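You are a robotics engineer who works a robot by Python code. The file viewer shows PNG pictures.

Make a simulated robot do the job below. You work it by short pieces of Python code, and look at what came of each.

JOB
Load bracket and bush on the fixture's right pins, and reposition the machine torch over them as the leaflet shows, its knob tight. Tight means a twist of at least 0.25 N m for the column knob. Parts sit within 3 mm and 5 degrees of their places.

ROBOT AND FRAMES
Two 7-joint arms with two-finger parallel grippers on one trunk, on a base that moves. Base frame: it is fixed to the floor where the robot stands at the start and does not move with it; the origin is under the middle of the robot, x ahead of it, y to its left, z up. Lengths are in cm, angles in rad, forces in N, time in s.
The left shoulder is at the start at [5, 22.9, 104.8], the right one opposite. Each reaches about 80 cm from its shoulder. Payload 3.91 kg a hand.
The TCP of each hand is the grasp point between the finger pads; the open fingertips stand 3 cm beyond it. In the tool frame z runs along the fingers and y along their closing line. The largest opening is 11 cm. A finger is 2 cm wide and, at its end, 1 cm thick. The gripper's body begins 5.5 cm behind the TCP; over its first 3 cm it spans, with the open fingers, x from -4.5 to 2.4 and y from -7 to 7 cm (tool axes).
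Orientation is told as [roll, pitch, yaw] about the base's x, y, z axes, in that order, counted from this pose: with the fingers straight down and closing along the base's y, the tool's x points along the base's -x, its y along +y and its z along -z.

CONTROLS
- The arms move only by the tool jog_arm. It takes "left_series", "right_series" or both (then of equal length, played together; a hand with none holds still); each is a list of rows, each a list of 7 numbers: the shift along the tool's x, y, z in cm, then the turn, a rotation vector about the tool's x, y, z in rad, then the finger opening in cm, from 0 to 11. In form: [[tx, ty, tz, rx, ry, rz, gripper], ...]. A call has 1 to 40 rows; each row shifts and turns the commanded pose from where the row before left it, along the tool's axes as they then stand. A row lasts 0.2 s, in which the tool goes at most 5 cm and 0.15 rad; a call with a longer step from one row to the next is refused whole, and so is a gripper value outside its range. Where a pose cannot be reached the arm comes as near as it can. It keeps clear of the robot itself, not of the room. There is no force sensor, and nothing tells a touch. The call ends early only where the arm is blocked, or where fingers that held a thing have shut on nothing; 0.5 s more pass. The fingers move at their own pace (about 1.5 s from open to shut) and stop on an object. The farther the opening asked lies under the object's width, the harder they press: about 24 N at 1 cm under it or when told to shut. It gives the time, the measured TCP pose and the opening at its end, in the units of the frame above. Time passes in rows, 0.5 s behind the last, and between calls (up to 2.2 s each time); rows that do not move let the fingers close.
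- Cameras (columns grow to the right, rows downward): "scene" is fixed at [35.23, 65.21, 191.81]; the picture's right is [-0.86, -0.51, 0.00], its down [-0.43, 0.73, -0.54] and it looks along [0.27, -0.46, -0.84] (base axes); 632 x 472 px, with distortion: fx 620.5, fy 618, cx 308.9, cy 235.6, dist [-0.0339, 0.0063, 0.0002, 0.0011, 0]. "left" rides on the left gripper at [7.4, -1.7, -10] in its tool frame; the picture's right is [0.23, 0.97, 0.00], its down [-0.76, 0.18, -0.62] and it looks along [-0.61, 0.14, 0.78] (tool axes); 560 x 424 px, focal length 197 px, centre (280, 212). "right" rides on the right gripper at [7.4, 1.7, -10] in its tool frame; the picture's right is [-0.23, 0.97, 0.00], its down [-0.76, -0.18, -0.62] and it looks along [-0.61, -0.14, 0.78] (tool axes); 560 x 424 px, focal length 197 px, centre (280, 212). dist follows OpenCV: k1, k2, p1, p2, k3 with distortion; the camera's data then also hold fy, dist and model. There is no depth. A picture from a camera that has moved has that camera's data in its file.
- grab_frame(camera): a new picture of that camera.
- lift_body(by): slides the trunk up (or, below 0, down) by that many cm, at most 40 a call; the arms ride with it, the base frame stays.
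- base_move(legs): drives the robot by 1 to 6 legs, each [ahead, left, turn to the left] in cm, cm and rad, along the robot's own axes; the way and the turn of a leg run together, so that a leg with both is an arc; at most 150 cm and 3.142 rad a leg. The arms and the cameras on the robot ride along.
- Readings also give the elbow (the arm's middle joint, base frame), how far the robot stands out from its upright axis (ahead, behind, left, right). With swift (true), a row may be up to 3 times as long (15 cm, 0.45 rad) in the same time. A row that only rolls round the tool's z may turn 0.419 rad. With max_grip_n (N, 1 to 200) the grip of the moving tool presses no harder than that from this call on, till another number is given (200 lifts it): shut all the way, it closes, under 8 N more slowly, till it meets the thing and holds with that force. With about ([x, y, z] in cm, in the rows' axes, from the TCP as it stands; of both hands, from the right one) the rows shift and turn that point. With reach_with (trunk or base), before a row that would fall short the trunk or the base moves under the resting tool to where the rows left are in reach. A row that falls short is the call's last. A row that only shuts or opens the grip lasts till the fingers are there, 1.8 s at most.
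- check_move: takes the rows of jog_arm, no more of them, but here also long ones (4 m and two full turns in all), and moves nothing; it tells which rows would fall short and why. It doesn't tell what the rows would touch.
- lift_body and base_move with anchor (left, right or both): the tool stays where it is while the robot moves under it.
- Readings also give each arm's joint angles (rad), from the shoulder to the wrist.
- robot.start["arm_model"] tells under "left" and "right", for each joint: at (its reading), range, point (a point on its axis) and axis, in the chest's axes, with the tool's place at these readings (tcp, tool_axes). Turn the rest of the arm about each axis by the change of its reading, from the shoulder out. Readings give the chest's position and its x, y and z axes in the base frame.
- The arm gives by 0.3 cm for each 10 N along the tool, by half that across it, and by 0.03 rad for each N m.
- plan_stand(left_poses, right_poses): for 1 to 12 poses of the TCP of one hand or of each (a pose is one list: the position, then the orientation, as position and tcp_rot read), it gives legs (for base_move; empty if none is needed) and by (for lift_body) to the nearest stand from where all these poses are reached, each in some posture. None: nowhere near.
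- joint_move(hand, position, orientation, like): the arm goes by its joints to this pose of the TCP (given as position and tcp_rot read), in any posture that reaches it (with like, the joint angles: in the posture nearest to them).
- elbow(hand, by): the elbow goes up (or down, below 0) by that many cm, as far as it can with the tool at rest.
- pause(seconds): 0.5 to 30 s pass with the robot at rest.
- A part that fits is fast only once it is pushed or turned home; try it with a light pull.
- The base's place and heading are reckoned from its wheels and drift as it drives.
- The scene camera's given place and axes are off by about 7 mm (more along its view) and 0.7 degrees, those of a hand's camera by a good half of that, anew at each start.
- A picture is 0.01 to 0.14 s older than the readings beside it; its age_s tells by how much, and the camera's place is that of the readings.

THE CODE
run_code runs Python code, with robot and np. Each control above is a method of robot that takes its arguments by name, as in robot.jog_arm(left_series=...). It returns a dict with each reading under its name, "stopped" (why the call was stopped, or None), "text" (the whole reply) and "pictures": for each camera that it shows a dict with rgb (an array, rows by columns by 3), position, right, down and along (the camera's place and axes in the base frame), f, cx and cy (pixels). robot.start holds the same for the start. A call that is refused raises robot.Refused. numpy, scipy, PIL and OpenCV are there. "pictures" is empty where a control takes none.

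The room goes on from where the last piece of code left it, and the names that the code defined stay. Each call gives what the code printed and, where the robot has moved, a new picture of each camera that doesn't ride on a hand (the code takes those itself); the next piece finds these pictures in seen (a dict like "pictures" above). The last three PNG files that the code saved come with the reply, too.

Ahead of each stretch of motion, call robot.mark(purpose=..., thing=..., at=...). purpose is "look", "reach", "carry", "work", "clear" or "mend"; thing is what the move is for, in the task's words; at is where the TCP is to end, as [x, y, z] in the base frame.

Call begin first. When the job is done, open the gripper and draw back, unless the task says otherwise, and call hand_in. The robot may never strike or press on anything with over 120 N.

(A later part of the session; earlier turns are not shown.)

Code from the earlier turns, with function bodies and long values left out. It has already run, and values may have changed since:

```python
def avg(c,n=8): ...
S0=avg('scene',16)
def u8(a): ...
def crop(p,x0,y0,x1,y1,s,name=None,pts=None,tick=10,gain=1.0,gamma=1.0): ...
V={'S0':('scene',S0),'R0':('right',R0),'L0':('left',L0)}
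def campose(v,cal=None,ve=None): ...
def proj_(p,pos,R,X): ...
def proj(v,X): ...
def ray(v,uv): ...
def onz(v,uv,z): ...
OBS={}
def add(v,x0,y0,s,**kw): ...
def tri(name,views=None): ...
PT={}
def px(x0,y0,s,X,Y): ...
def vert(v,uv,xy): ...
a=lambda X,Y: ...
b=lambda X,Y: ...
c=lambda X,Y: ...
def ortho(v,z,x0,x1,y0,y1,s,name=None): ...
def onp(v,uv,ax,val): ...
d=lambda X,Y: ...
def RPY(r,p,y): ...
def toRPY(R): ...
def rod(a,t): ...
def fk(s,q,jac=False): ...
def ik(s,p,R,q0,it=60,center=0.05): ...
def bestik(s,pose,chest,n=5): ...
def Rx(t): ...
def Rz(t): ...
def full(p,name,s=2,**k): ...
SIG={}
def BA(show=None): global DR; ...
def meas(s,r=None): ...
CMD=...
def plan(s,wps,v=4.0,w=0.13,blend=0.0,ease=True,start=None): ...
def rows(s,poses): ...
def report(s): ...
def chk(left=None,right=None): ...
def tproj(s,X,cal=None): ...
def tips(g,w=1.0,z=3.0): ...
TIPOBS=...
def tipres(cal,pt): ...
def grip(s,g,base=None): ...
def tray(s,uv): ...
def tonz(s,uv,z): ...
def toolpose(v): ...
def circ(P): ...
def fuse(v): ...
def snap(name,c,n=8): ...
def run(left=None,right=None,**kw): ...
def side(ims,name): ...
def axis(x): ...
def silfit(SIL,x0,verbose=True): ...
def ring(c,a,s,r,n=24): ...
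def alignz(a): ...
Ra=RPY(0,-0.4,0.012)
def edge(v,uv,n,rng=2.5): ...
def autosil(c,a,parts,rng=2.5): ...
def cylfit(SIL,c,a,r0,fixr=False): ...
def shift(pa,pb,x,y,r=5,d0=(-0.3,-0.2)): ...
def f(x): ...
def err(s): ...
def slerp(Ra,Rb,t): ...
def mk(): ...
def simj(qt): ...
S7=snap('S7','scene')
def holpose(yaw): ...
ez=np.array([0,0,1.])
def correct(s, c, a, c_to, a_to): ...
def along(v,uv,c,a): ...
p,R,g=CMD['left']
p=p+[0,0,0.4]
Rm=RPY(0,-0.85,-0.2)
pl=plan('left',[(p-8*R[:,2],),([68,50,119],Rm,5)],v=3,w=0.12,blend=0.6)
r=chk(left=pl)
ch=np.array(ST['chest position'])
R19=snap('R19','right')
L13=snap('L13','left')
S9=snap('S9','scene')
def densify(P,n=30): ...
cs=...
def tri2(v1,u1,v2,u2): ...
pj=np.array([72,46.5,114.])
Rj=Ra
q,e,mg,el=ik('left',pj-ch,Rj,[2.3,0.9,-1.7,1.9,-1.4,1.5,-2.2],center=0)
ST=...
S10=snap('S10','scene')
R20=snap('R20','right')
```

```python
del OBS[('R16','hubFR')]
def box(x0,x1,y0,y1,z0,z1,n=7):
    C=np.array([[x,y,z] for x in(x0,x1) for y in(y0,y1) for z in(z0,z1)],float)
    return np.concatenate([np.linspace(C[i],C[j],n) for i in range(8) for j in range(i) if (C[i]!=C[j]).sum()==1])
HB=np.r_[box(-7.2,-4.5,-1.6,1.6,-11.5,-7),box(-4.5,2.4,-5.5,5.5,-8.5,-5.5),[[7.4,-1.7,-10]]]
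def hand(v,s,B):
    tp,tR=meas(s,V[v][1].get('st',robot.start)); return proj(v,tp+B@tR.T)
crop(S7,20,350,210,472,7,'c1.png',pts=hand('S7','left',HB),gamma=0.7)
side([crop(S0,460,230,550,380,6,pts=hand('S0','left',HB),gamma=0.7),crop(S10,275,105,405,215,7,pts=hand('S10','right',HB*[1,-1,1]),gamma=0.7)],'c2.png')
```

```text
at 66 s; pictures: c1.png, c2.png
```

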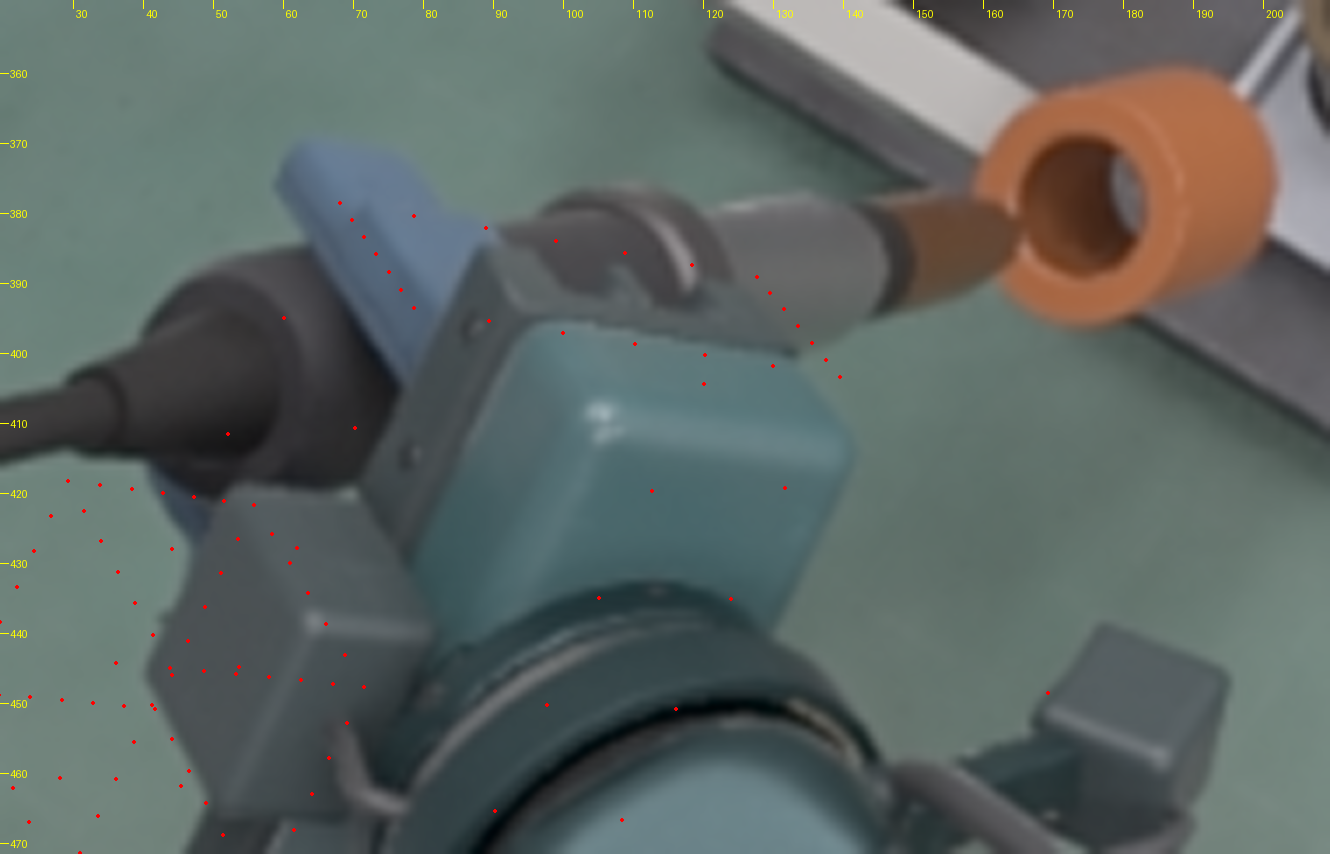

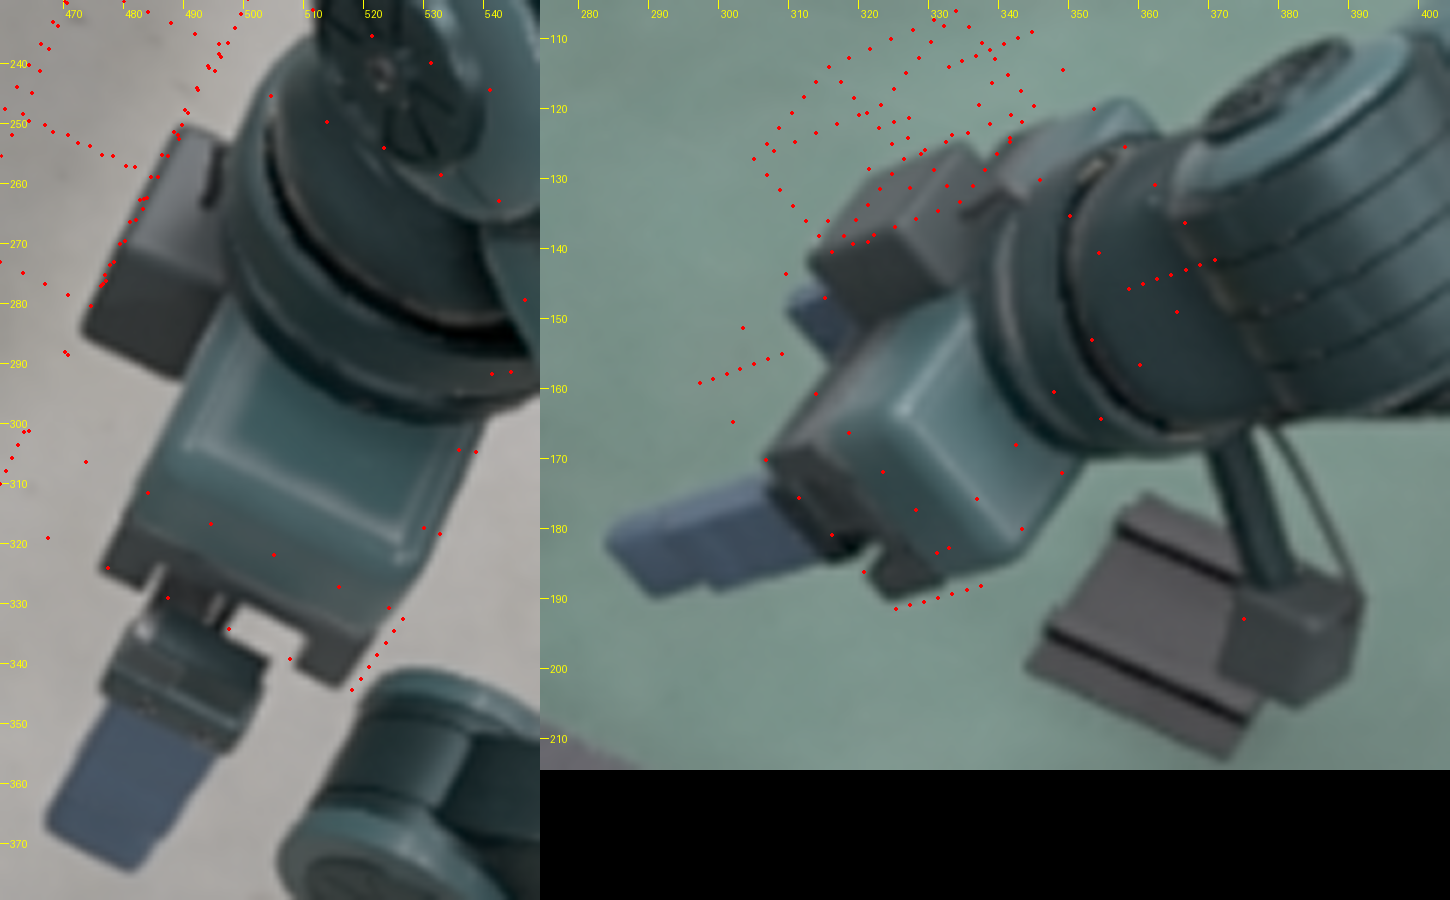

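```python
def line_edges(v,A,B,n=8,rng=2.5):
    out=[]
    for t in np.linspace(0.1,0.9,n):
        X=np.array(A)*(1-t)+np.array(B)*t; uv,uv2=proj(v,[X,X+0.02*(np.array(B)-A)]); tt=(uv2-uv)/np.linalg.norm(uv2-uv)
        e=edge(v,uv,np.array([tt[1],-tt[0]]),rng)
        if e is not None: out.append(e)
    return np.array(out)
for y in (45.5,47.33):
    E=line_edges('L14',[74,y-0.1,101.4],[80,y,101.5]); print(np.array([onz('L14',e,101.48)[:2] for e in E]).T)
FY=0.015; Ra=RPY(0,-0.5,FY)
GA=np.array([76.6,46.38,100.55])-1.6*Ra[:,2]; print(GA)
robot.mark(purpose='reach',thing='torch arm',at=GA.tolist())
pl=plan('left',[(GA+[-0.5,0,5],Ra,4.5),(GA+[-0.05,0,-0.05],Ra,3.8)],v=2.5,blend=0.5)
run(left=pl)
L15=snap('L15','left'); full(L15,'c1.png',pts=np.r_[proj('L15',[PT[k] for k in PT if k[:2] not in('br','fl')]),tproj('left',[[x,0,1.6-0.55*x-1.0] for x in range(-4,5)])])
tp,tR=toolpose('L15'); print(tp)
for y in (45.5,47.33):
    E=line_edges('L15',[73,y-0.1,101.4],[80,y,101.5],rng=3.5); X=np.array([onz('L15',e,101.48) for e in E]); print(X[:,:2].T, ((X-tp)@tR)[:,1])
```

```text
[[74.556 75.246 75.938 76.63  77.323 78.017 78.714 79.41 ]
 [45.356 45.387 45.398 45.42  45.443 45.467 45.466 45.466]]
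[[74.552 75.244 75.936 76.629 77.322 78.017 78.712 79.409]
 [47.231 47.244 47.257 47.269 47.271 47.283 47.296 47.309]]
[ 75.833  46.368 101.954]
left t 68.4 pos [ 75.8   46.31 101.83] rpy [0.002, -0.496, 0.017] grip 3.83 err [ 0.017 -0.058 -0.074] [0.002 0.004 0.003] 
   q [2.016, 0.99, -1.815, 2.005, -1.724, 1.333, -2.086] elbow [48.83, 70.23, 117.08] chest [26.53, 22.4, 109.89] stopped None
L15 cam-tcp diff [ 0.111 -0.019  0.034]
[ 75.853  46.289 101.837]
[[74.369 75.177 75.987 76.855 77.678 78.487 79.304]
 [45.225 45.238 45.246 45.472 45.487 45.448 45.428]] [-1.038 -1.039 -1.045 -0.835 -0.834 -0.887 -0.921]
[[74.476 75.169 75.987 77.634 78.447 79.27 ]
 [47.346 47.166 47.192 47.243 47.249 47.263]] [1.08  0.888 0.9   0.922 0.914 0.914]
at 68 s; pictures: scene, c1.png
```

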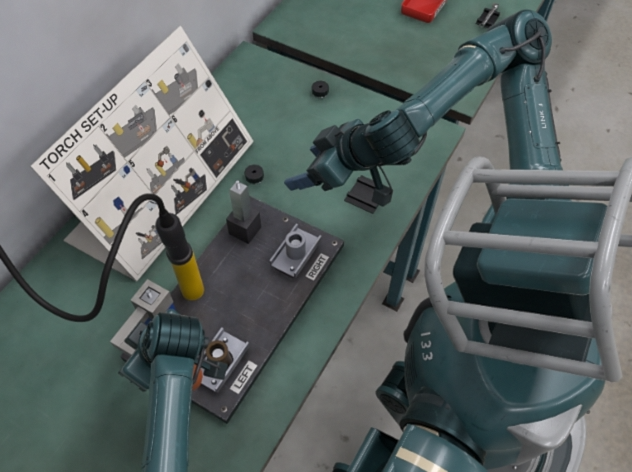

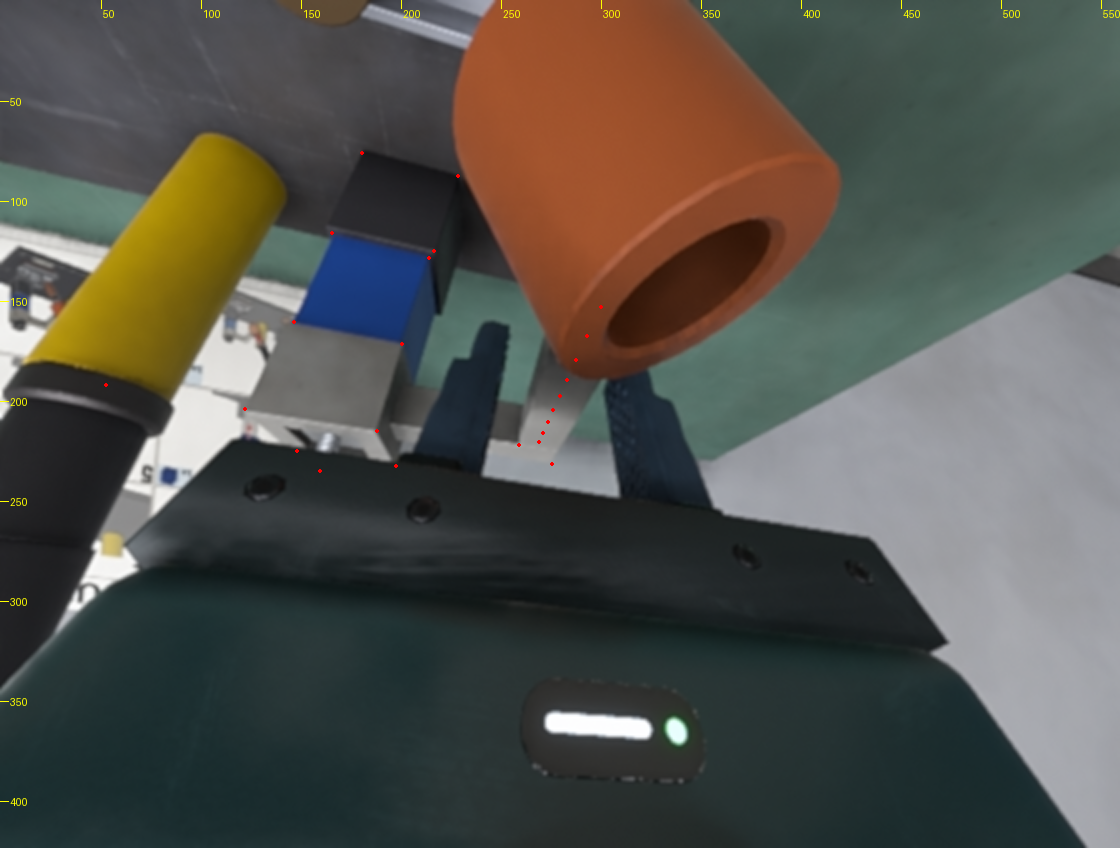

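```python
run(left=grip('left',0))
L16=snap('L16','left'); S11=snap('S11','scene'); R21=snap('R21','right')
GAc=CMD['left'][0].copy()
robot.mark(purpose='carry',thing='torch arm',at=(GAc+6.3*ez).tolist())
for d_ in (0.8,2.2,6.3):
    run(left=plan('left',[(GAc+d_*ez,)],v=0.5 if d_<3 else 1.0,ease=d_>3))
    if err('left')[2]<-0.5: break
L17=snap('L17','left'); S12=snap('S12','scene'); R22=snap('R22','right')
side([crop(p,100,60,330,250,3) for p in (L16,L17)],'c1.png')
side([crop(p,100,240,200,350,6) for p in (S11,S12)],'c2.png')
side([crop(p,460,0,560,180,5) for p in (R21,R22)],'c3.png')
```

```text
left t 69.2 pos [ 75.78  46.36 101.85] rpy [-0.003, -0.497, 0.015] grip 1.83 err [-0.003 -0.008 -0.054] [-0.003  0.003 -0.001] 
   q [2.016, 0.995, -1.813, 2.005, -1.721, 1.33, -2.091] elbow [48.57, 70.26, 117.54] chest [26.53, 22.42, 109.89] stopped None
L16 cam-tcp diff [0.155 0.109 0.088]
R21 cam-tcp diff [0.009 0.037 0.188]
left t 69.9 pos [ 75.83  46.24 102.55] rpy [0.004, -0.498, 0.012] grip 1.82 err [ 0.047 -0.128 -0.154] [ 0.003  0.002 -0.001] 
   q [2.028, 0.99, -1.805, 2.004, -1.714, 1.347, -2.096] elbow [48.53, 70.13, 117.63] chest [26.56, 22.41, 109.88] stopped None
left t 70.7 pos [ 75.72  46.29 103.89] rpy [0.004, -0.499, 0.013] grip 1.82 err [-0.063 -0.078 -0.214] [ 0.003  0.001 -0.   ] 
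   q [2.047, 0.984, -1.785, 1.99, -1.686, 1.374, -2.108] elbow [48.42, 69.98, 118.08] chest [26.56, 22.41, 109.89] stopped None
left t 72.4 pos [ 75.8   46.34 108.16] rpy [0.001, -0.504, 0.013] grip 1.82 err [ 0.017 -0.028 -0.044] [ 0.001 -0.004 -0.002] 
   q [2.103, 0.963, -1.728, 1.932, -1.606, 1.449, -2.157] elbow [48.65, 69.62, 119.43] chest [26.55, 22.41, 109.89] stopped None
L17 cam-tcp diff [-0.058  0.037  0.003]
R22 cam-tcp diff [0.006 0.012 0.208]
at 72 s; pictures: scene, c1.png, c2.png, c3.png
```

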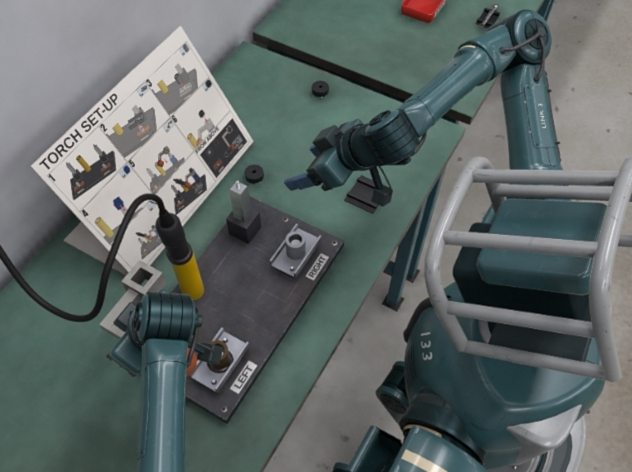

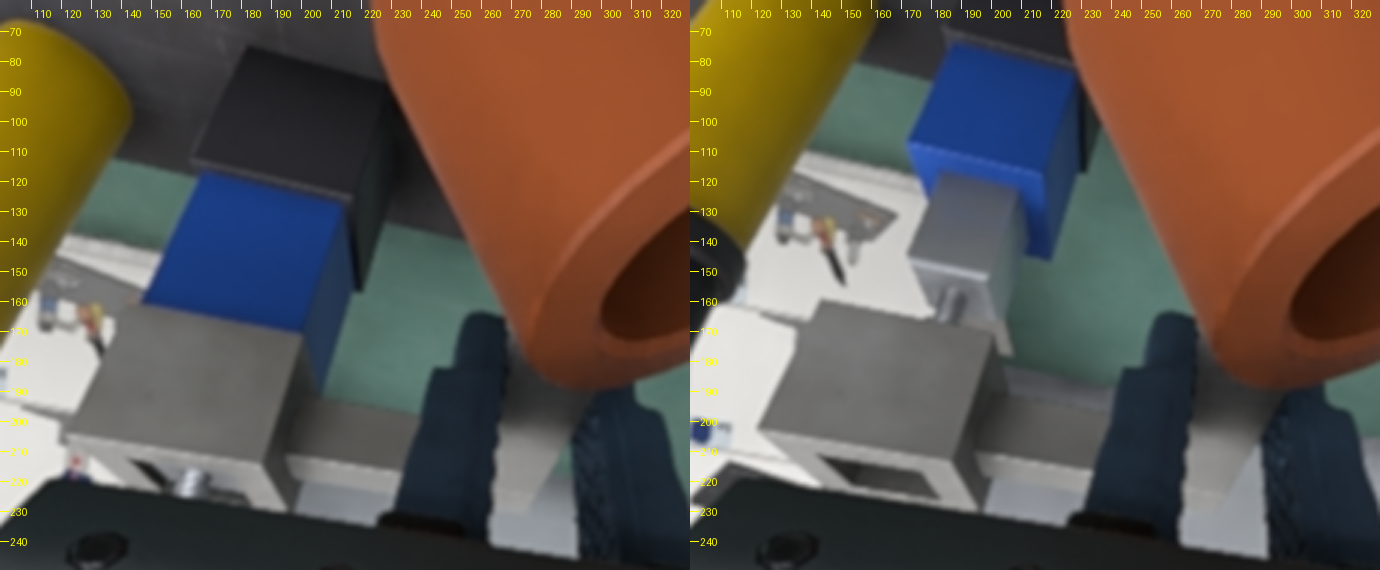

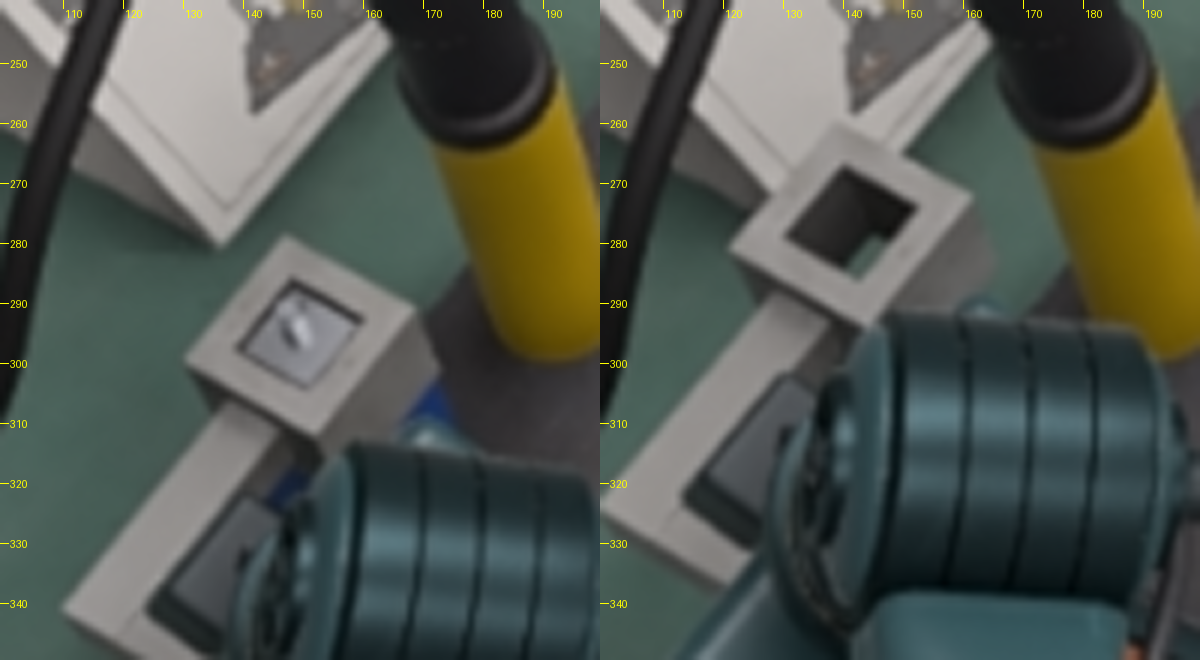

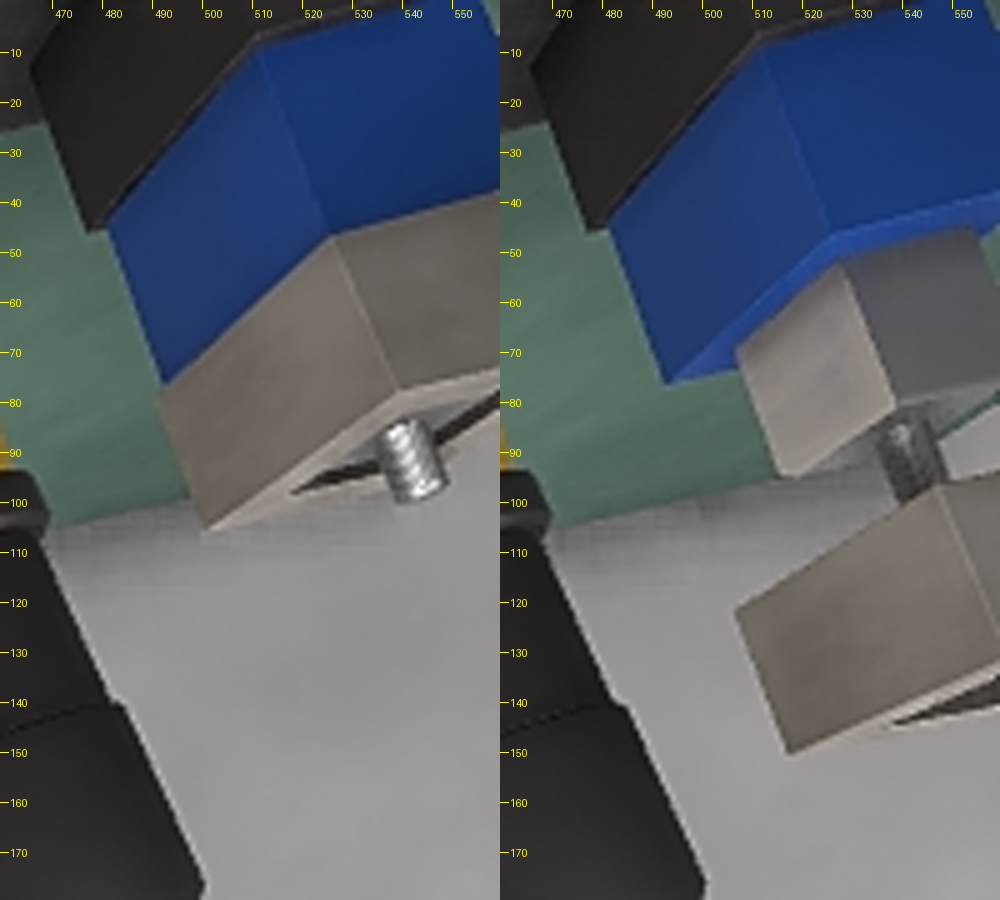

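```python
Rsp=RPY(0,-0.75,FY)
GS=np.array([81.87,37.96,96.2])-1.2*Rsp[:,2]; preS=GS-6.5*Rsp[:,2]; print(GS,preS)
pL=plan('left',[([70,63,109],)],v=3.5)
pR=plan('right',[(preS+[-2,-1,3.5],Rsp,7),(preS,)],v=3.3,blend=0.6)
r=chk(left=pL,right=pR+[(GS,Rsp,6),(GS+11.2*ez,Rsp,6)])
if 'every row' in r['text']:
    robot.mark(purpose='reach',thing='spacer',at=preS.tolist())
    run(left=pL,right=pR)
    R23=snap('R23','right'); L18=snap('L18','left')
    full(R23,'c1.png',pts=proj('R23',[PT[k] for k in PT if k[:2] not in('br','fl','hu','el')]))
    crop(R23,225,100,345,240,8,'c2.png')
    full(L18,'c3.png')
```

```text
[81.052 37.948 97.078] [ 76.622  37.881 101.834]
15 rows: every row is in reach
left t 75.5 pos [ 69.92  63.   109.03] rpy [0.0, -0.5, 0.015] grip 1.82 err [-0.08  0.    0.03] [0. 0. 0.] 
   q [2.183, 1.438, -1.693, 1.95, -1.569, 1.559, -2.616] elbow [36.98, 75.98, 112.98] chest [26.6, 22.46, 109.86] stopped None
right t 75.5 pos [ 76.48  37.66 101.66] rpy [0.002, -0.751, 0.015] grip 7.07 err [-0.142 -0.221 -0.174] [ 0.001 -0.001  0.001] 
   q [2.033, -0.241, -1.868, 1.358, -1.806, 1.286, -1.48] elbow [58.4, 8.61, 122.51] chest [26.6, 22.46, 109.86] stopped None
R23 cam-tcp diff [0.065 0.144 0.161]
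L18 cam-tcp diff [-0.022 -0.051  0.006]
at 75 s; pictures: scene, c1.png, c2.png, c3.png
```

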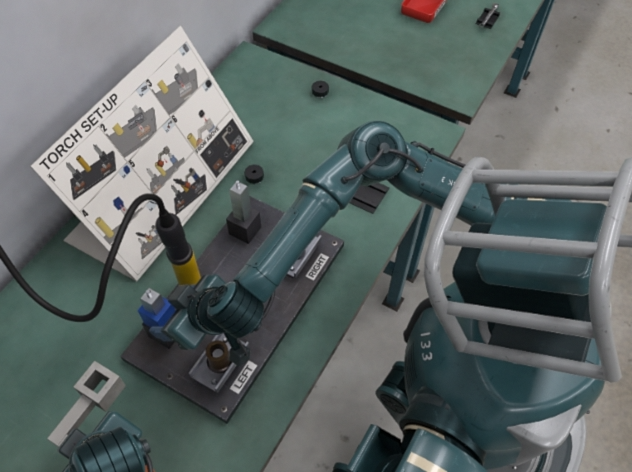

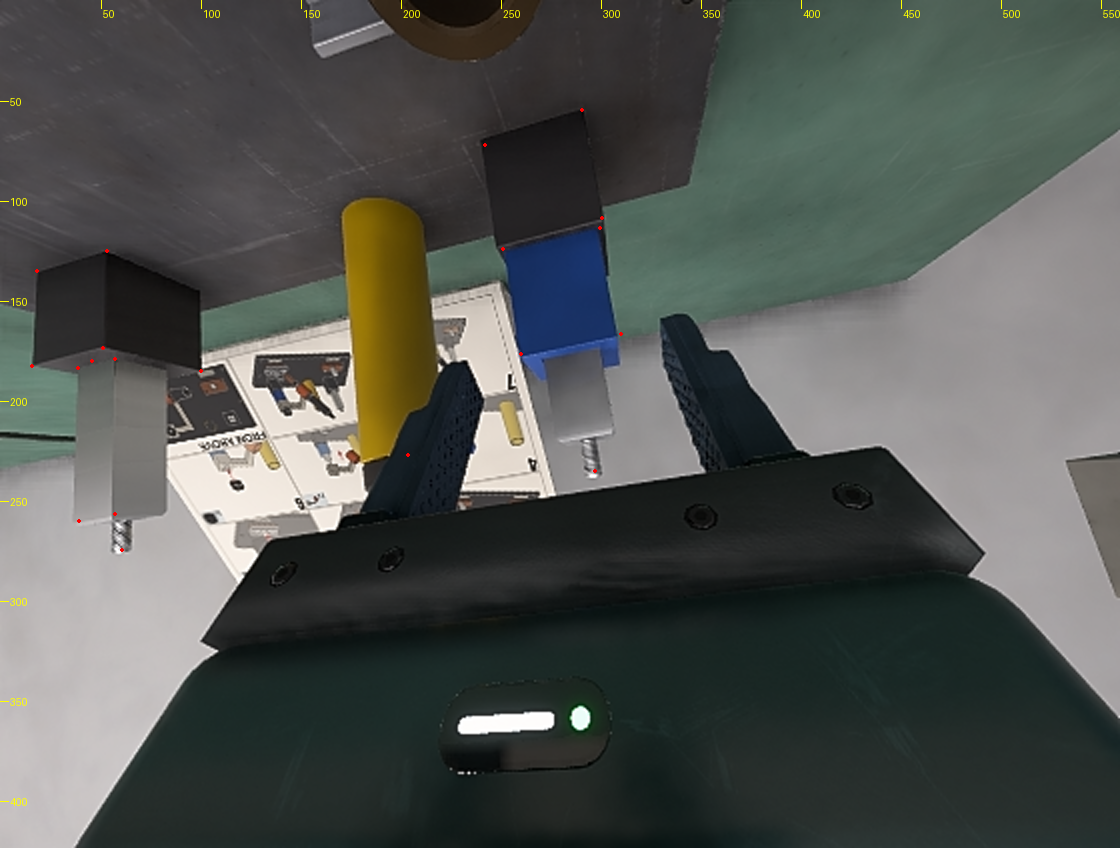

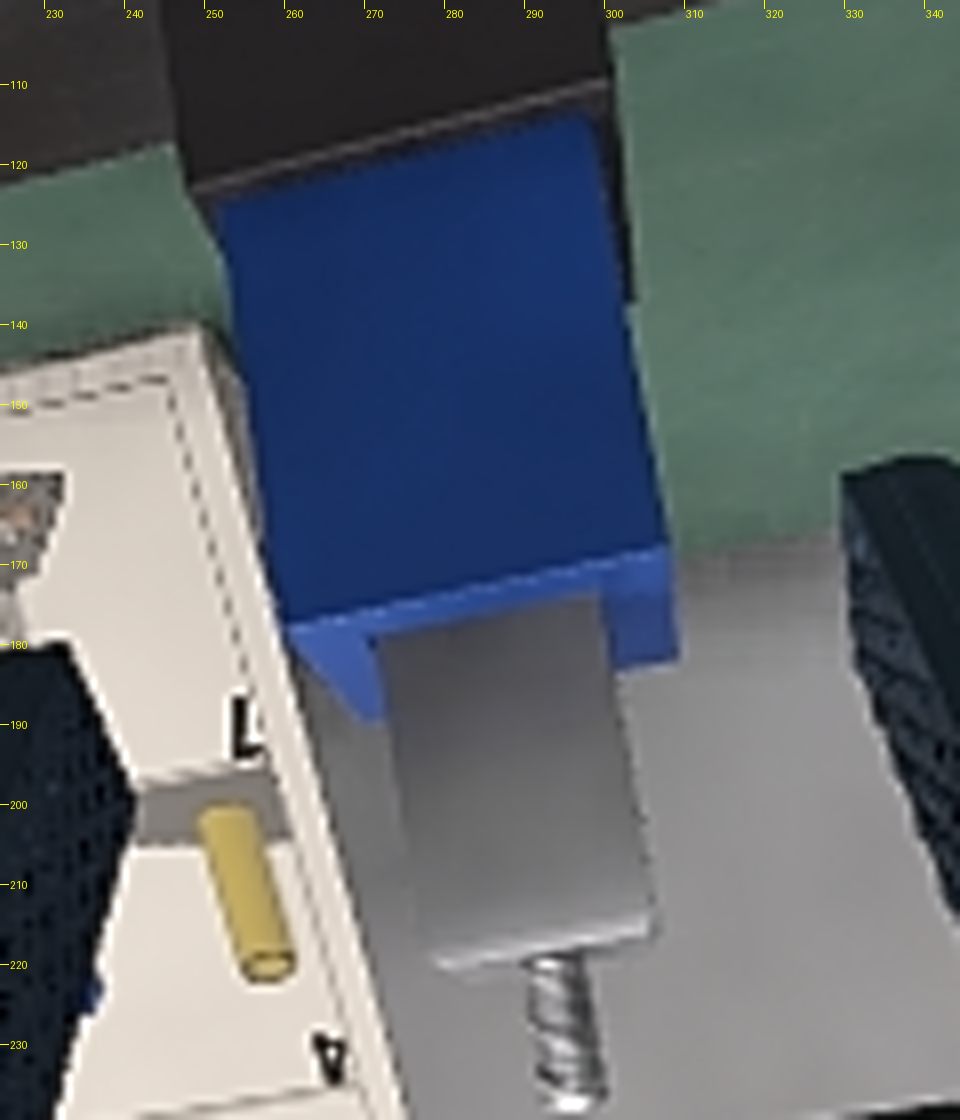

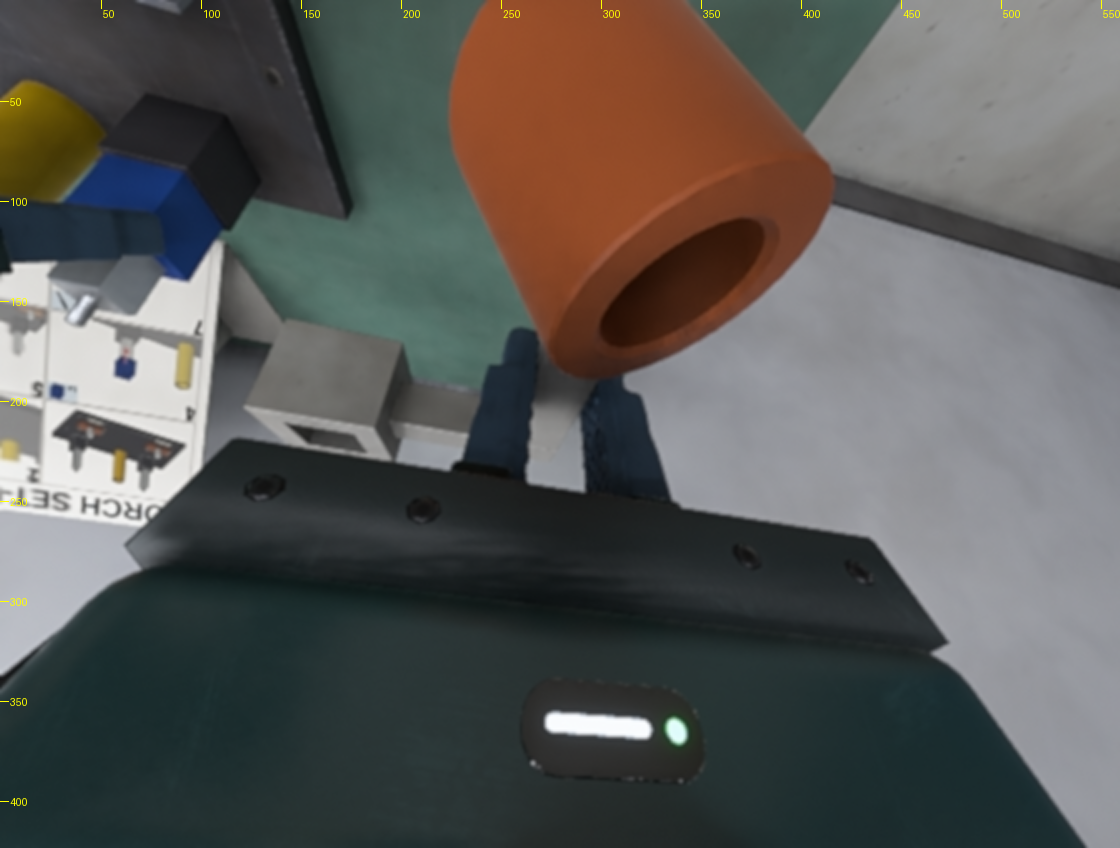

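```python
X=np.array([onp('R23',px(225,100,8,*u),0,79.8) for u in [(219,203),(590,113),(283,626),(669,544)]]); print(X,X.mean(0))
tp,tR=toolpose('R23'); eR=tp-CMD['right'][0]; print(eR)
ysp=X[:,1].mean()+FY*2.1
GS=np.array([81.87,ysp,96.2])-1.2*Rsp[:,2]-eR; print(GS)
robot.mark(purpose='reach',thing='spacer',at=GS.tolist())
run(right=grip('right',0,plan('right',[(GS,Rsp,6.2)],v=2)))
R24=snap('R24','right'); L19=snap('L19','left')
full(R24,'c1.png',pts=proj('R24',[PT[k] for k in PT if k[:2] not in('br','fl','hu','el')]))
crop(L19,0,30,160,180,6,'c2.png')
```

```text
[[79.8   35.816 93.599]
 [79.8   39.946 93.603]
 [79.8   35.835 98.503]
 [79.8   39.924 98.476]] [79.8   37.88  96.045]
[-0.112 -0.144 -0.11 ]
[81.164 38.043 97.188]
right t 78.1 pos [81.14 37.92 96.95] rpy [0.0, -0.748, 0.014] grip 4.18 err [-0.024 -0.123 -0.238] [-0.     0.002 -0.001] 
   q [1.902, -0.29, -1.953, 1.175, -1.861, 1.187, -1.557] elbow [59.62, 10.14, 118.42] chest [26.61, 22.45, 109.86] stopped None
R24 cam-tcp diff [-0.005  0.021  0.077]
L19 cam-tcp diff [-0.022 -0.051  0.006]
at 78 s; pictures: scene, c1.png, c2.png
```

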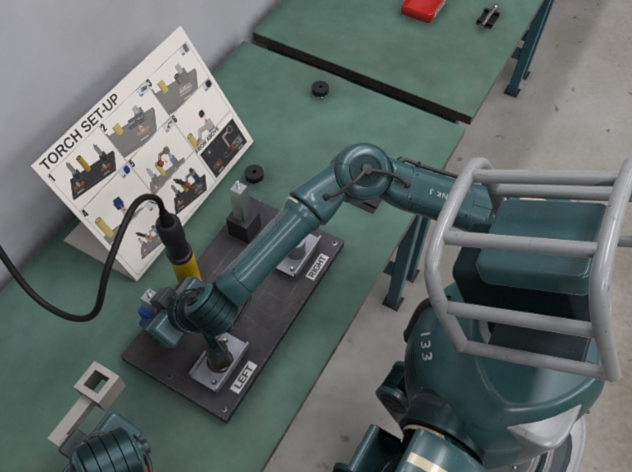

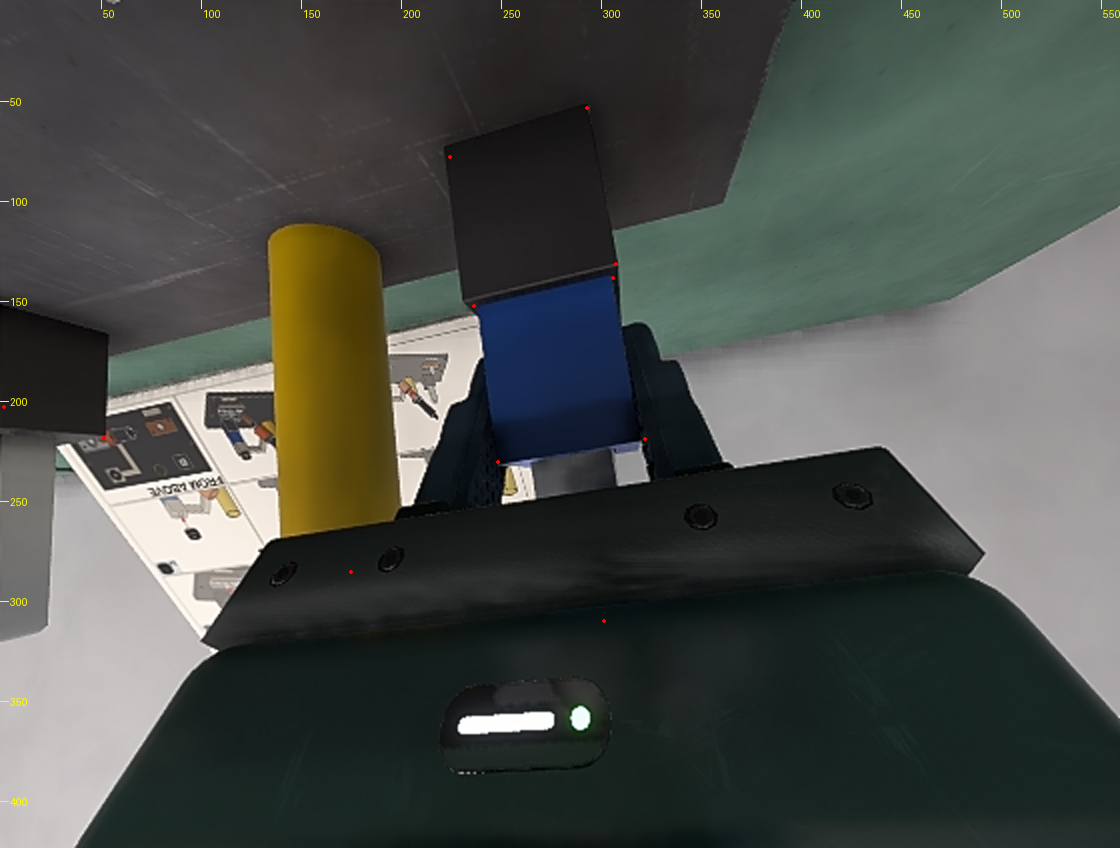

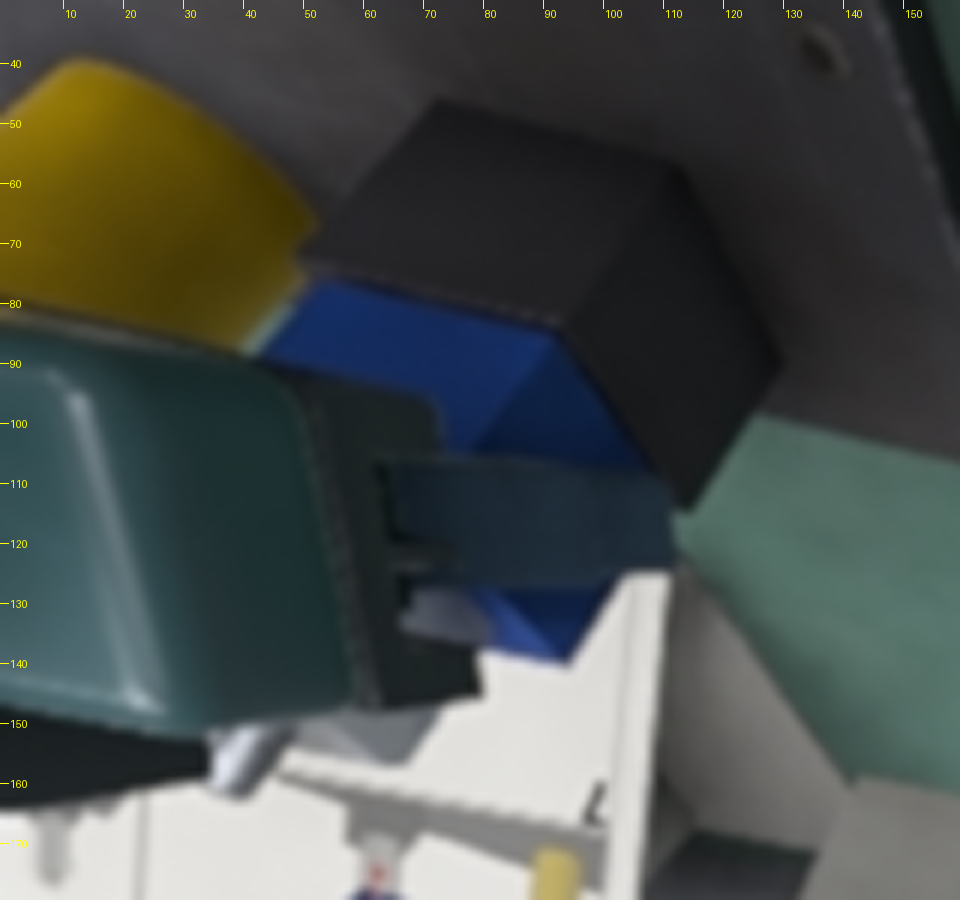

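```python
GSc=CMD['right'][0].copy()
robot.mark(purpose='carry',thing='spacer',at=(GSc+9*ez).tolist())
for d_ in (1.2,9.0):
    run(right=plan('right',[(GSc+d_*ez,)],v=0.6 if d_<3 else 1.0,ease=d_>3))
    if err('right')[2]<-0.6: break
R25=snap('R25','right'); L20=snap('L20','left')
side([crop(p,210,30,350,260,5) for p in (R24,R25)],'c1.png')
```

```text
right t 79.1 pos [81.25 38.09 98.17] rpy [0.0, -0.747, 0.014] grip 4.18 err [ 0.086  0.047 -0.218] [-0.     0.003 -0.001] 
   q [1.922, -0.286, -1.937, 1.171, -1.843, 1.199, -1.576] elbow [59.3, 9.95, 119.04] chest [26.62, 22.45, 109.86] stopped None
right t 81.7 pos [ 81.11  37.96 106.16] rpy [0.0, -0.748, 0.016] grip 4.18 err [-0.054 -0.083 -0.028] [-0.     0.002  0.001] 
   q [2.033, -0.271, -1.829, 1.108, -1.742, 1.283, -1.716] elbow [57.95, 9.51, 122.28] chest [26.61, 22.47, 109.86] stopped None
R25 cam-tcp diff [ 0.038  0.106 -0.053]
L20 cam-tcp diff [-0.026 -0.038  0.006]
at 82 s; pictures: scene, c1.png
```

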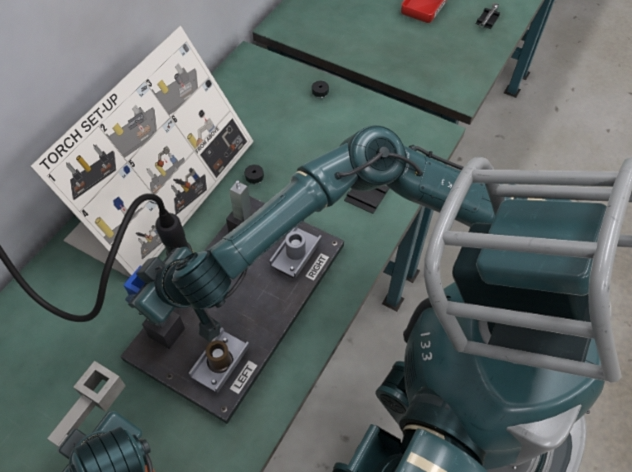

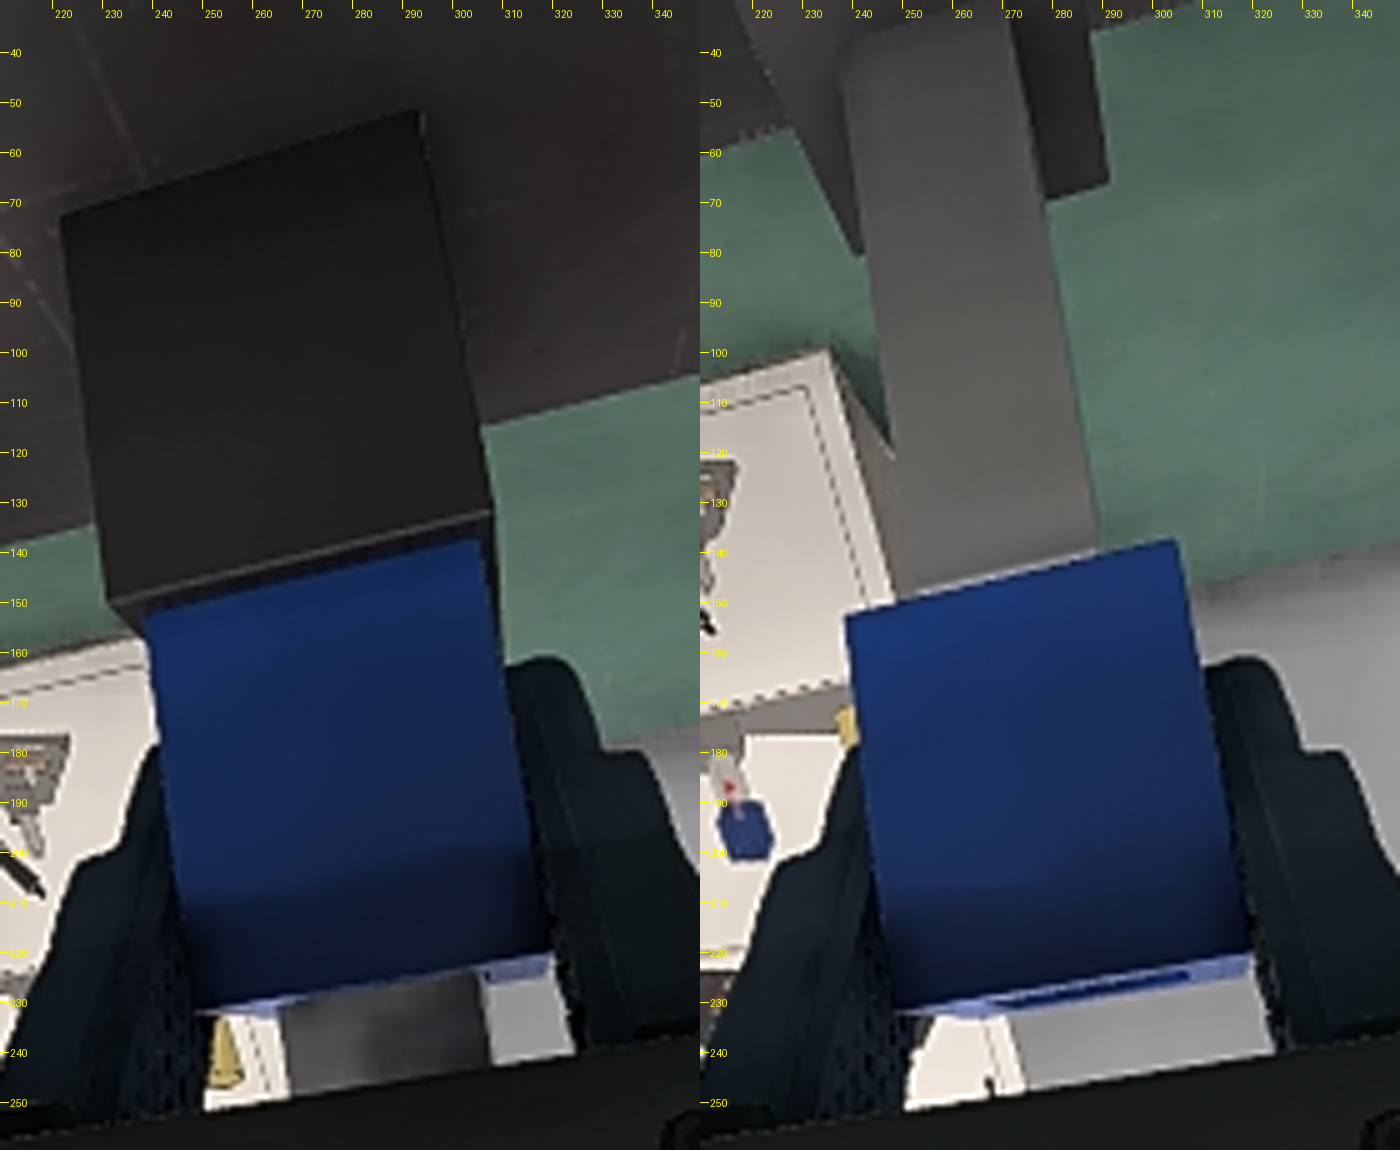

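```python
OFF=np.array([0.39,-26.0,0]); TS=GSc+OFF+[-0.02,-0.05,0]
pl=plan('right',[(GSc+12.3*ez,),(GSc+[-6.5,-3,12.5],),(TS+[-6.5,9,12.5],),(TS+12.3*ez,),(TS+9*ez,)],v=2.6,blend=0.45)
for p,R,g in pl: print(np.round(p-GSc+[81.87,37.92,93.55],1),end=' ')
robot.mark(purpose='carry',thing='spacer',at=(TS+9*ez).tolist())
run(right=pl)
R26=snap('R26','right')
side([crop(p,200,0,340,240,5,gamma=0.7) for p in (R25,R26)],'c1.png')
```

```text
[ 81.9  37.9 103.4] [ 81.6  37.8 105.1] [ 80.   37.  105.9] [ 77.7  36.  106. ] [ 75.8  34.6 106. ] [ 75.4  32.3 106. ] [ 75.5  29.8 106. ] [ 75.6  27.2 106. ] [ 75.6  24.6 106. ] [ 75.8  22.1 106. ] [ 76.6  19.8 106. ] [ 78.   17.7 106. ] [ 79.5  15.6 105.9] [ 81.   13.6 105.9] [ 82.1  12.1 105.1] [ 82.2  11.9 103.4] [ 82.2  11.9 102.6] right t 85.6 pos [ 81.58  11.95 105.88] rpy [0.0, -0.747, 0.017] grip 4.18 err [ 0.046 -0.043 -0.308] [-0.     0.003  0.002] 
   q [2.122, 0.545, -1.918, 1.838, -1.869, 1.182, -1.773] elbow [55.23, -14.81, 123.6] chest [26.61, 22.47, 109.88] stopped None
R26 cam-tcp diff [-0.073  0.078  0.175]
at 86 s; pictures: scene, c1.png
```

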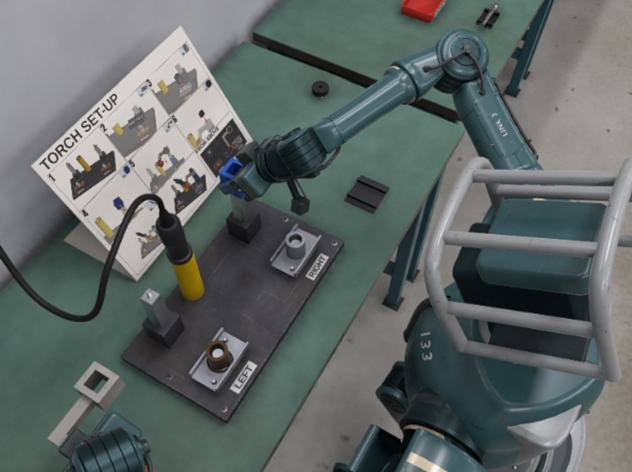

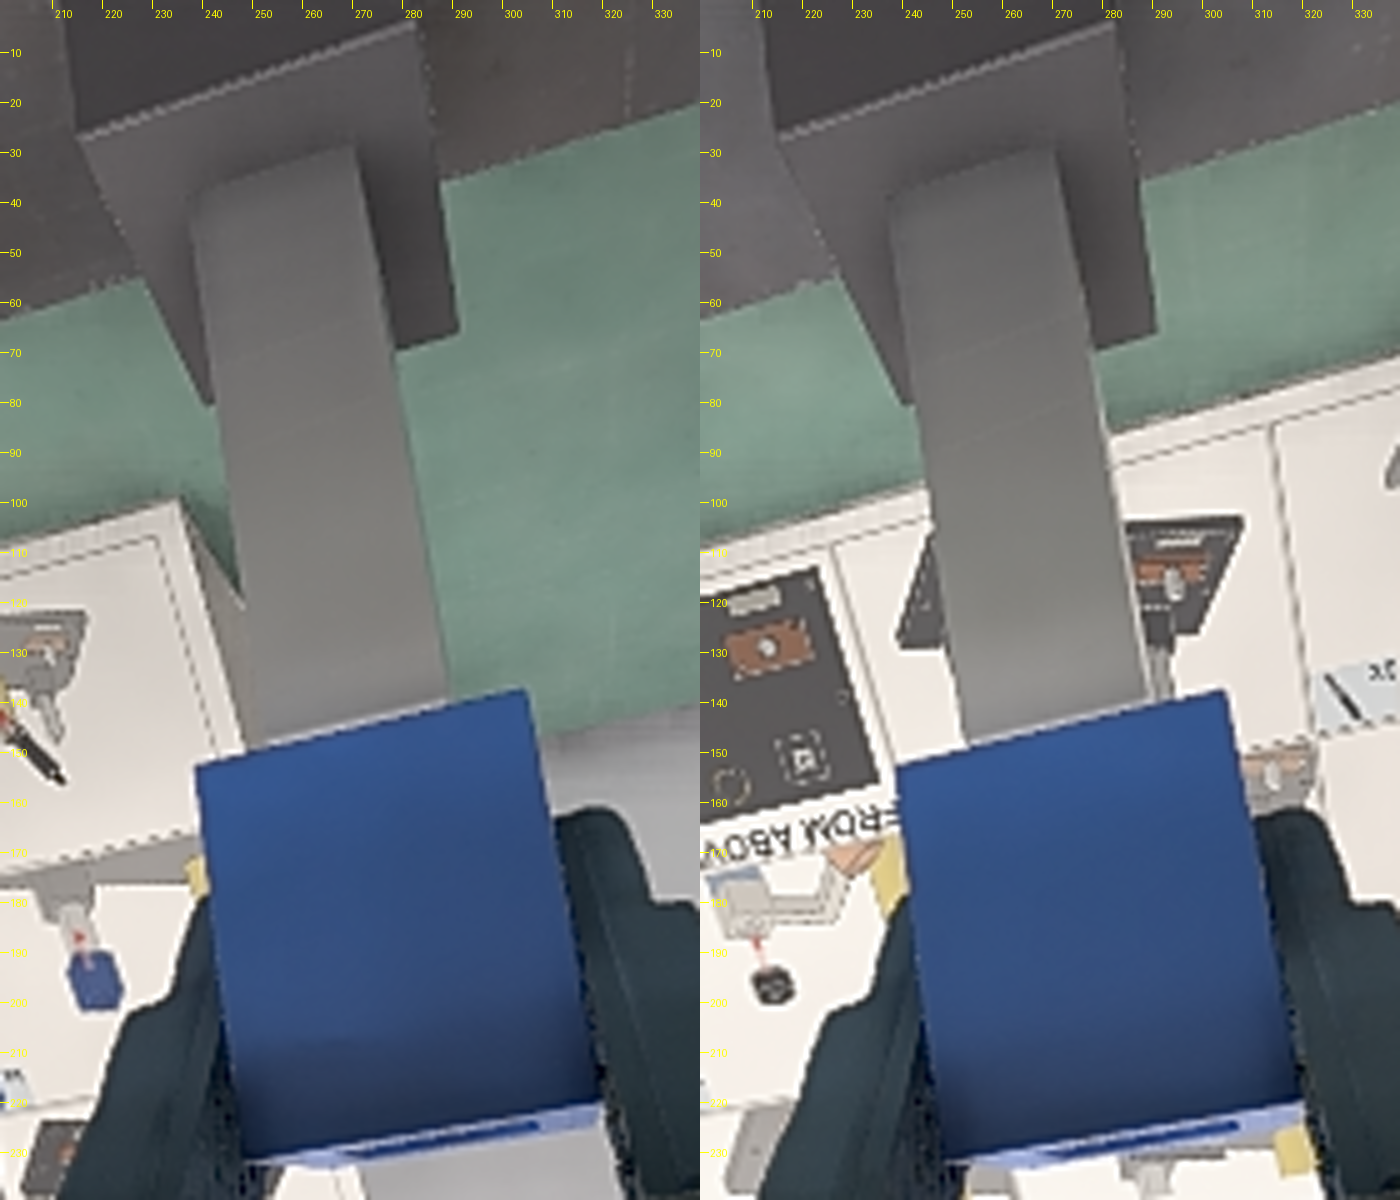

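```python
robot.mark(purpose='carry',thing='spacer',at=TS.tolist())
for d_ in (7.2,0.0):
    run(right=plan('right',[(TS+[0,-0.02,d_],)],v=0.5 if d_>3 else 1.0,ease=d_<3))
    if err('right')[2]>0.25: break
R27=snap('R27','right')
side([crop(p,210,30,350,260,5,gamma=0.7) for p in (R24,R27)],'c1.png')
```

```text
right t 86.6 pos [ 81.58  12.04 104.31] rpy [-0.001, -0.747, 0.017] grip 4.18 err [ 0.046  0.067 -0.078] [-0.001  0.003  0.001] 
   q [2.094, 0.545, -1.936, 1.854, -1.911, 1.166, -1.742] elbow [55.67, -14.96, 122.93] chest [26.6, 22.46, 109.88] stopped None
right t 88.9 pos [81.47 11.96 97.  ] rpy [0.0, -0.752, 0.016] grip 4.18 err [-0.064 -0.013 -0.188] [ 0.    -0.002  0.001] 
   q [1.963, 0.538, -2.004, 1.894, -2.107, 1.114, -1.604] elbow [57.38, -14.61, 119.73] chest [26.61, 22.47, 109.88] stopped None
R27 cam-tcp diff [0.067 0.056 0.156]
at 89 s; pictures: scene, c1.png
```

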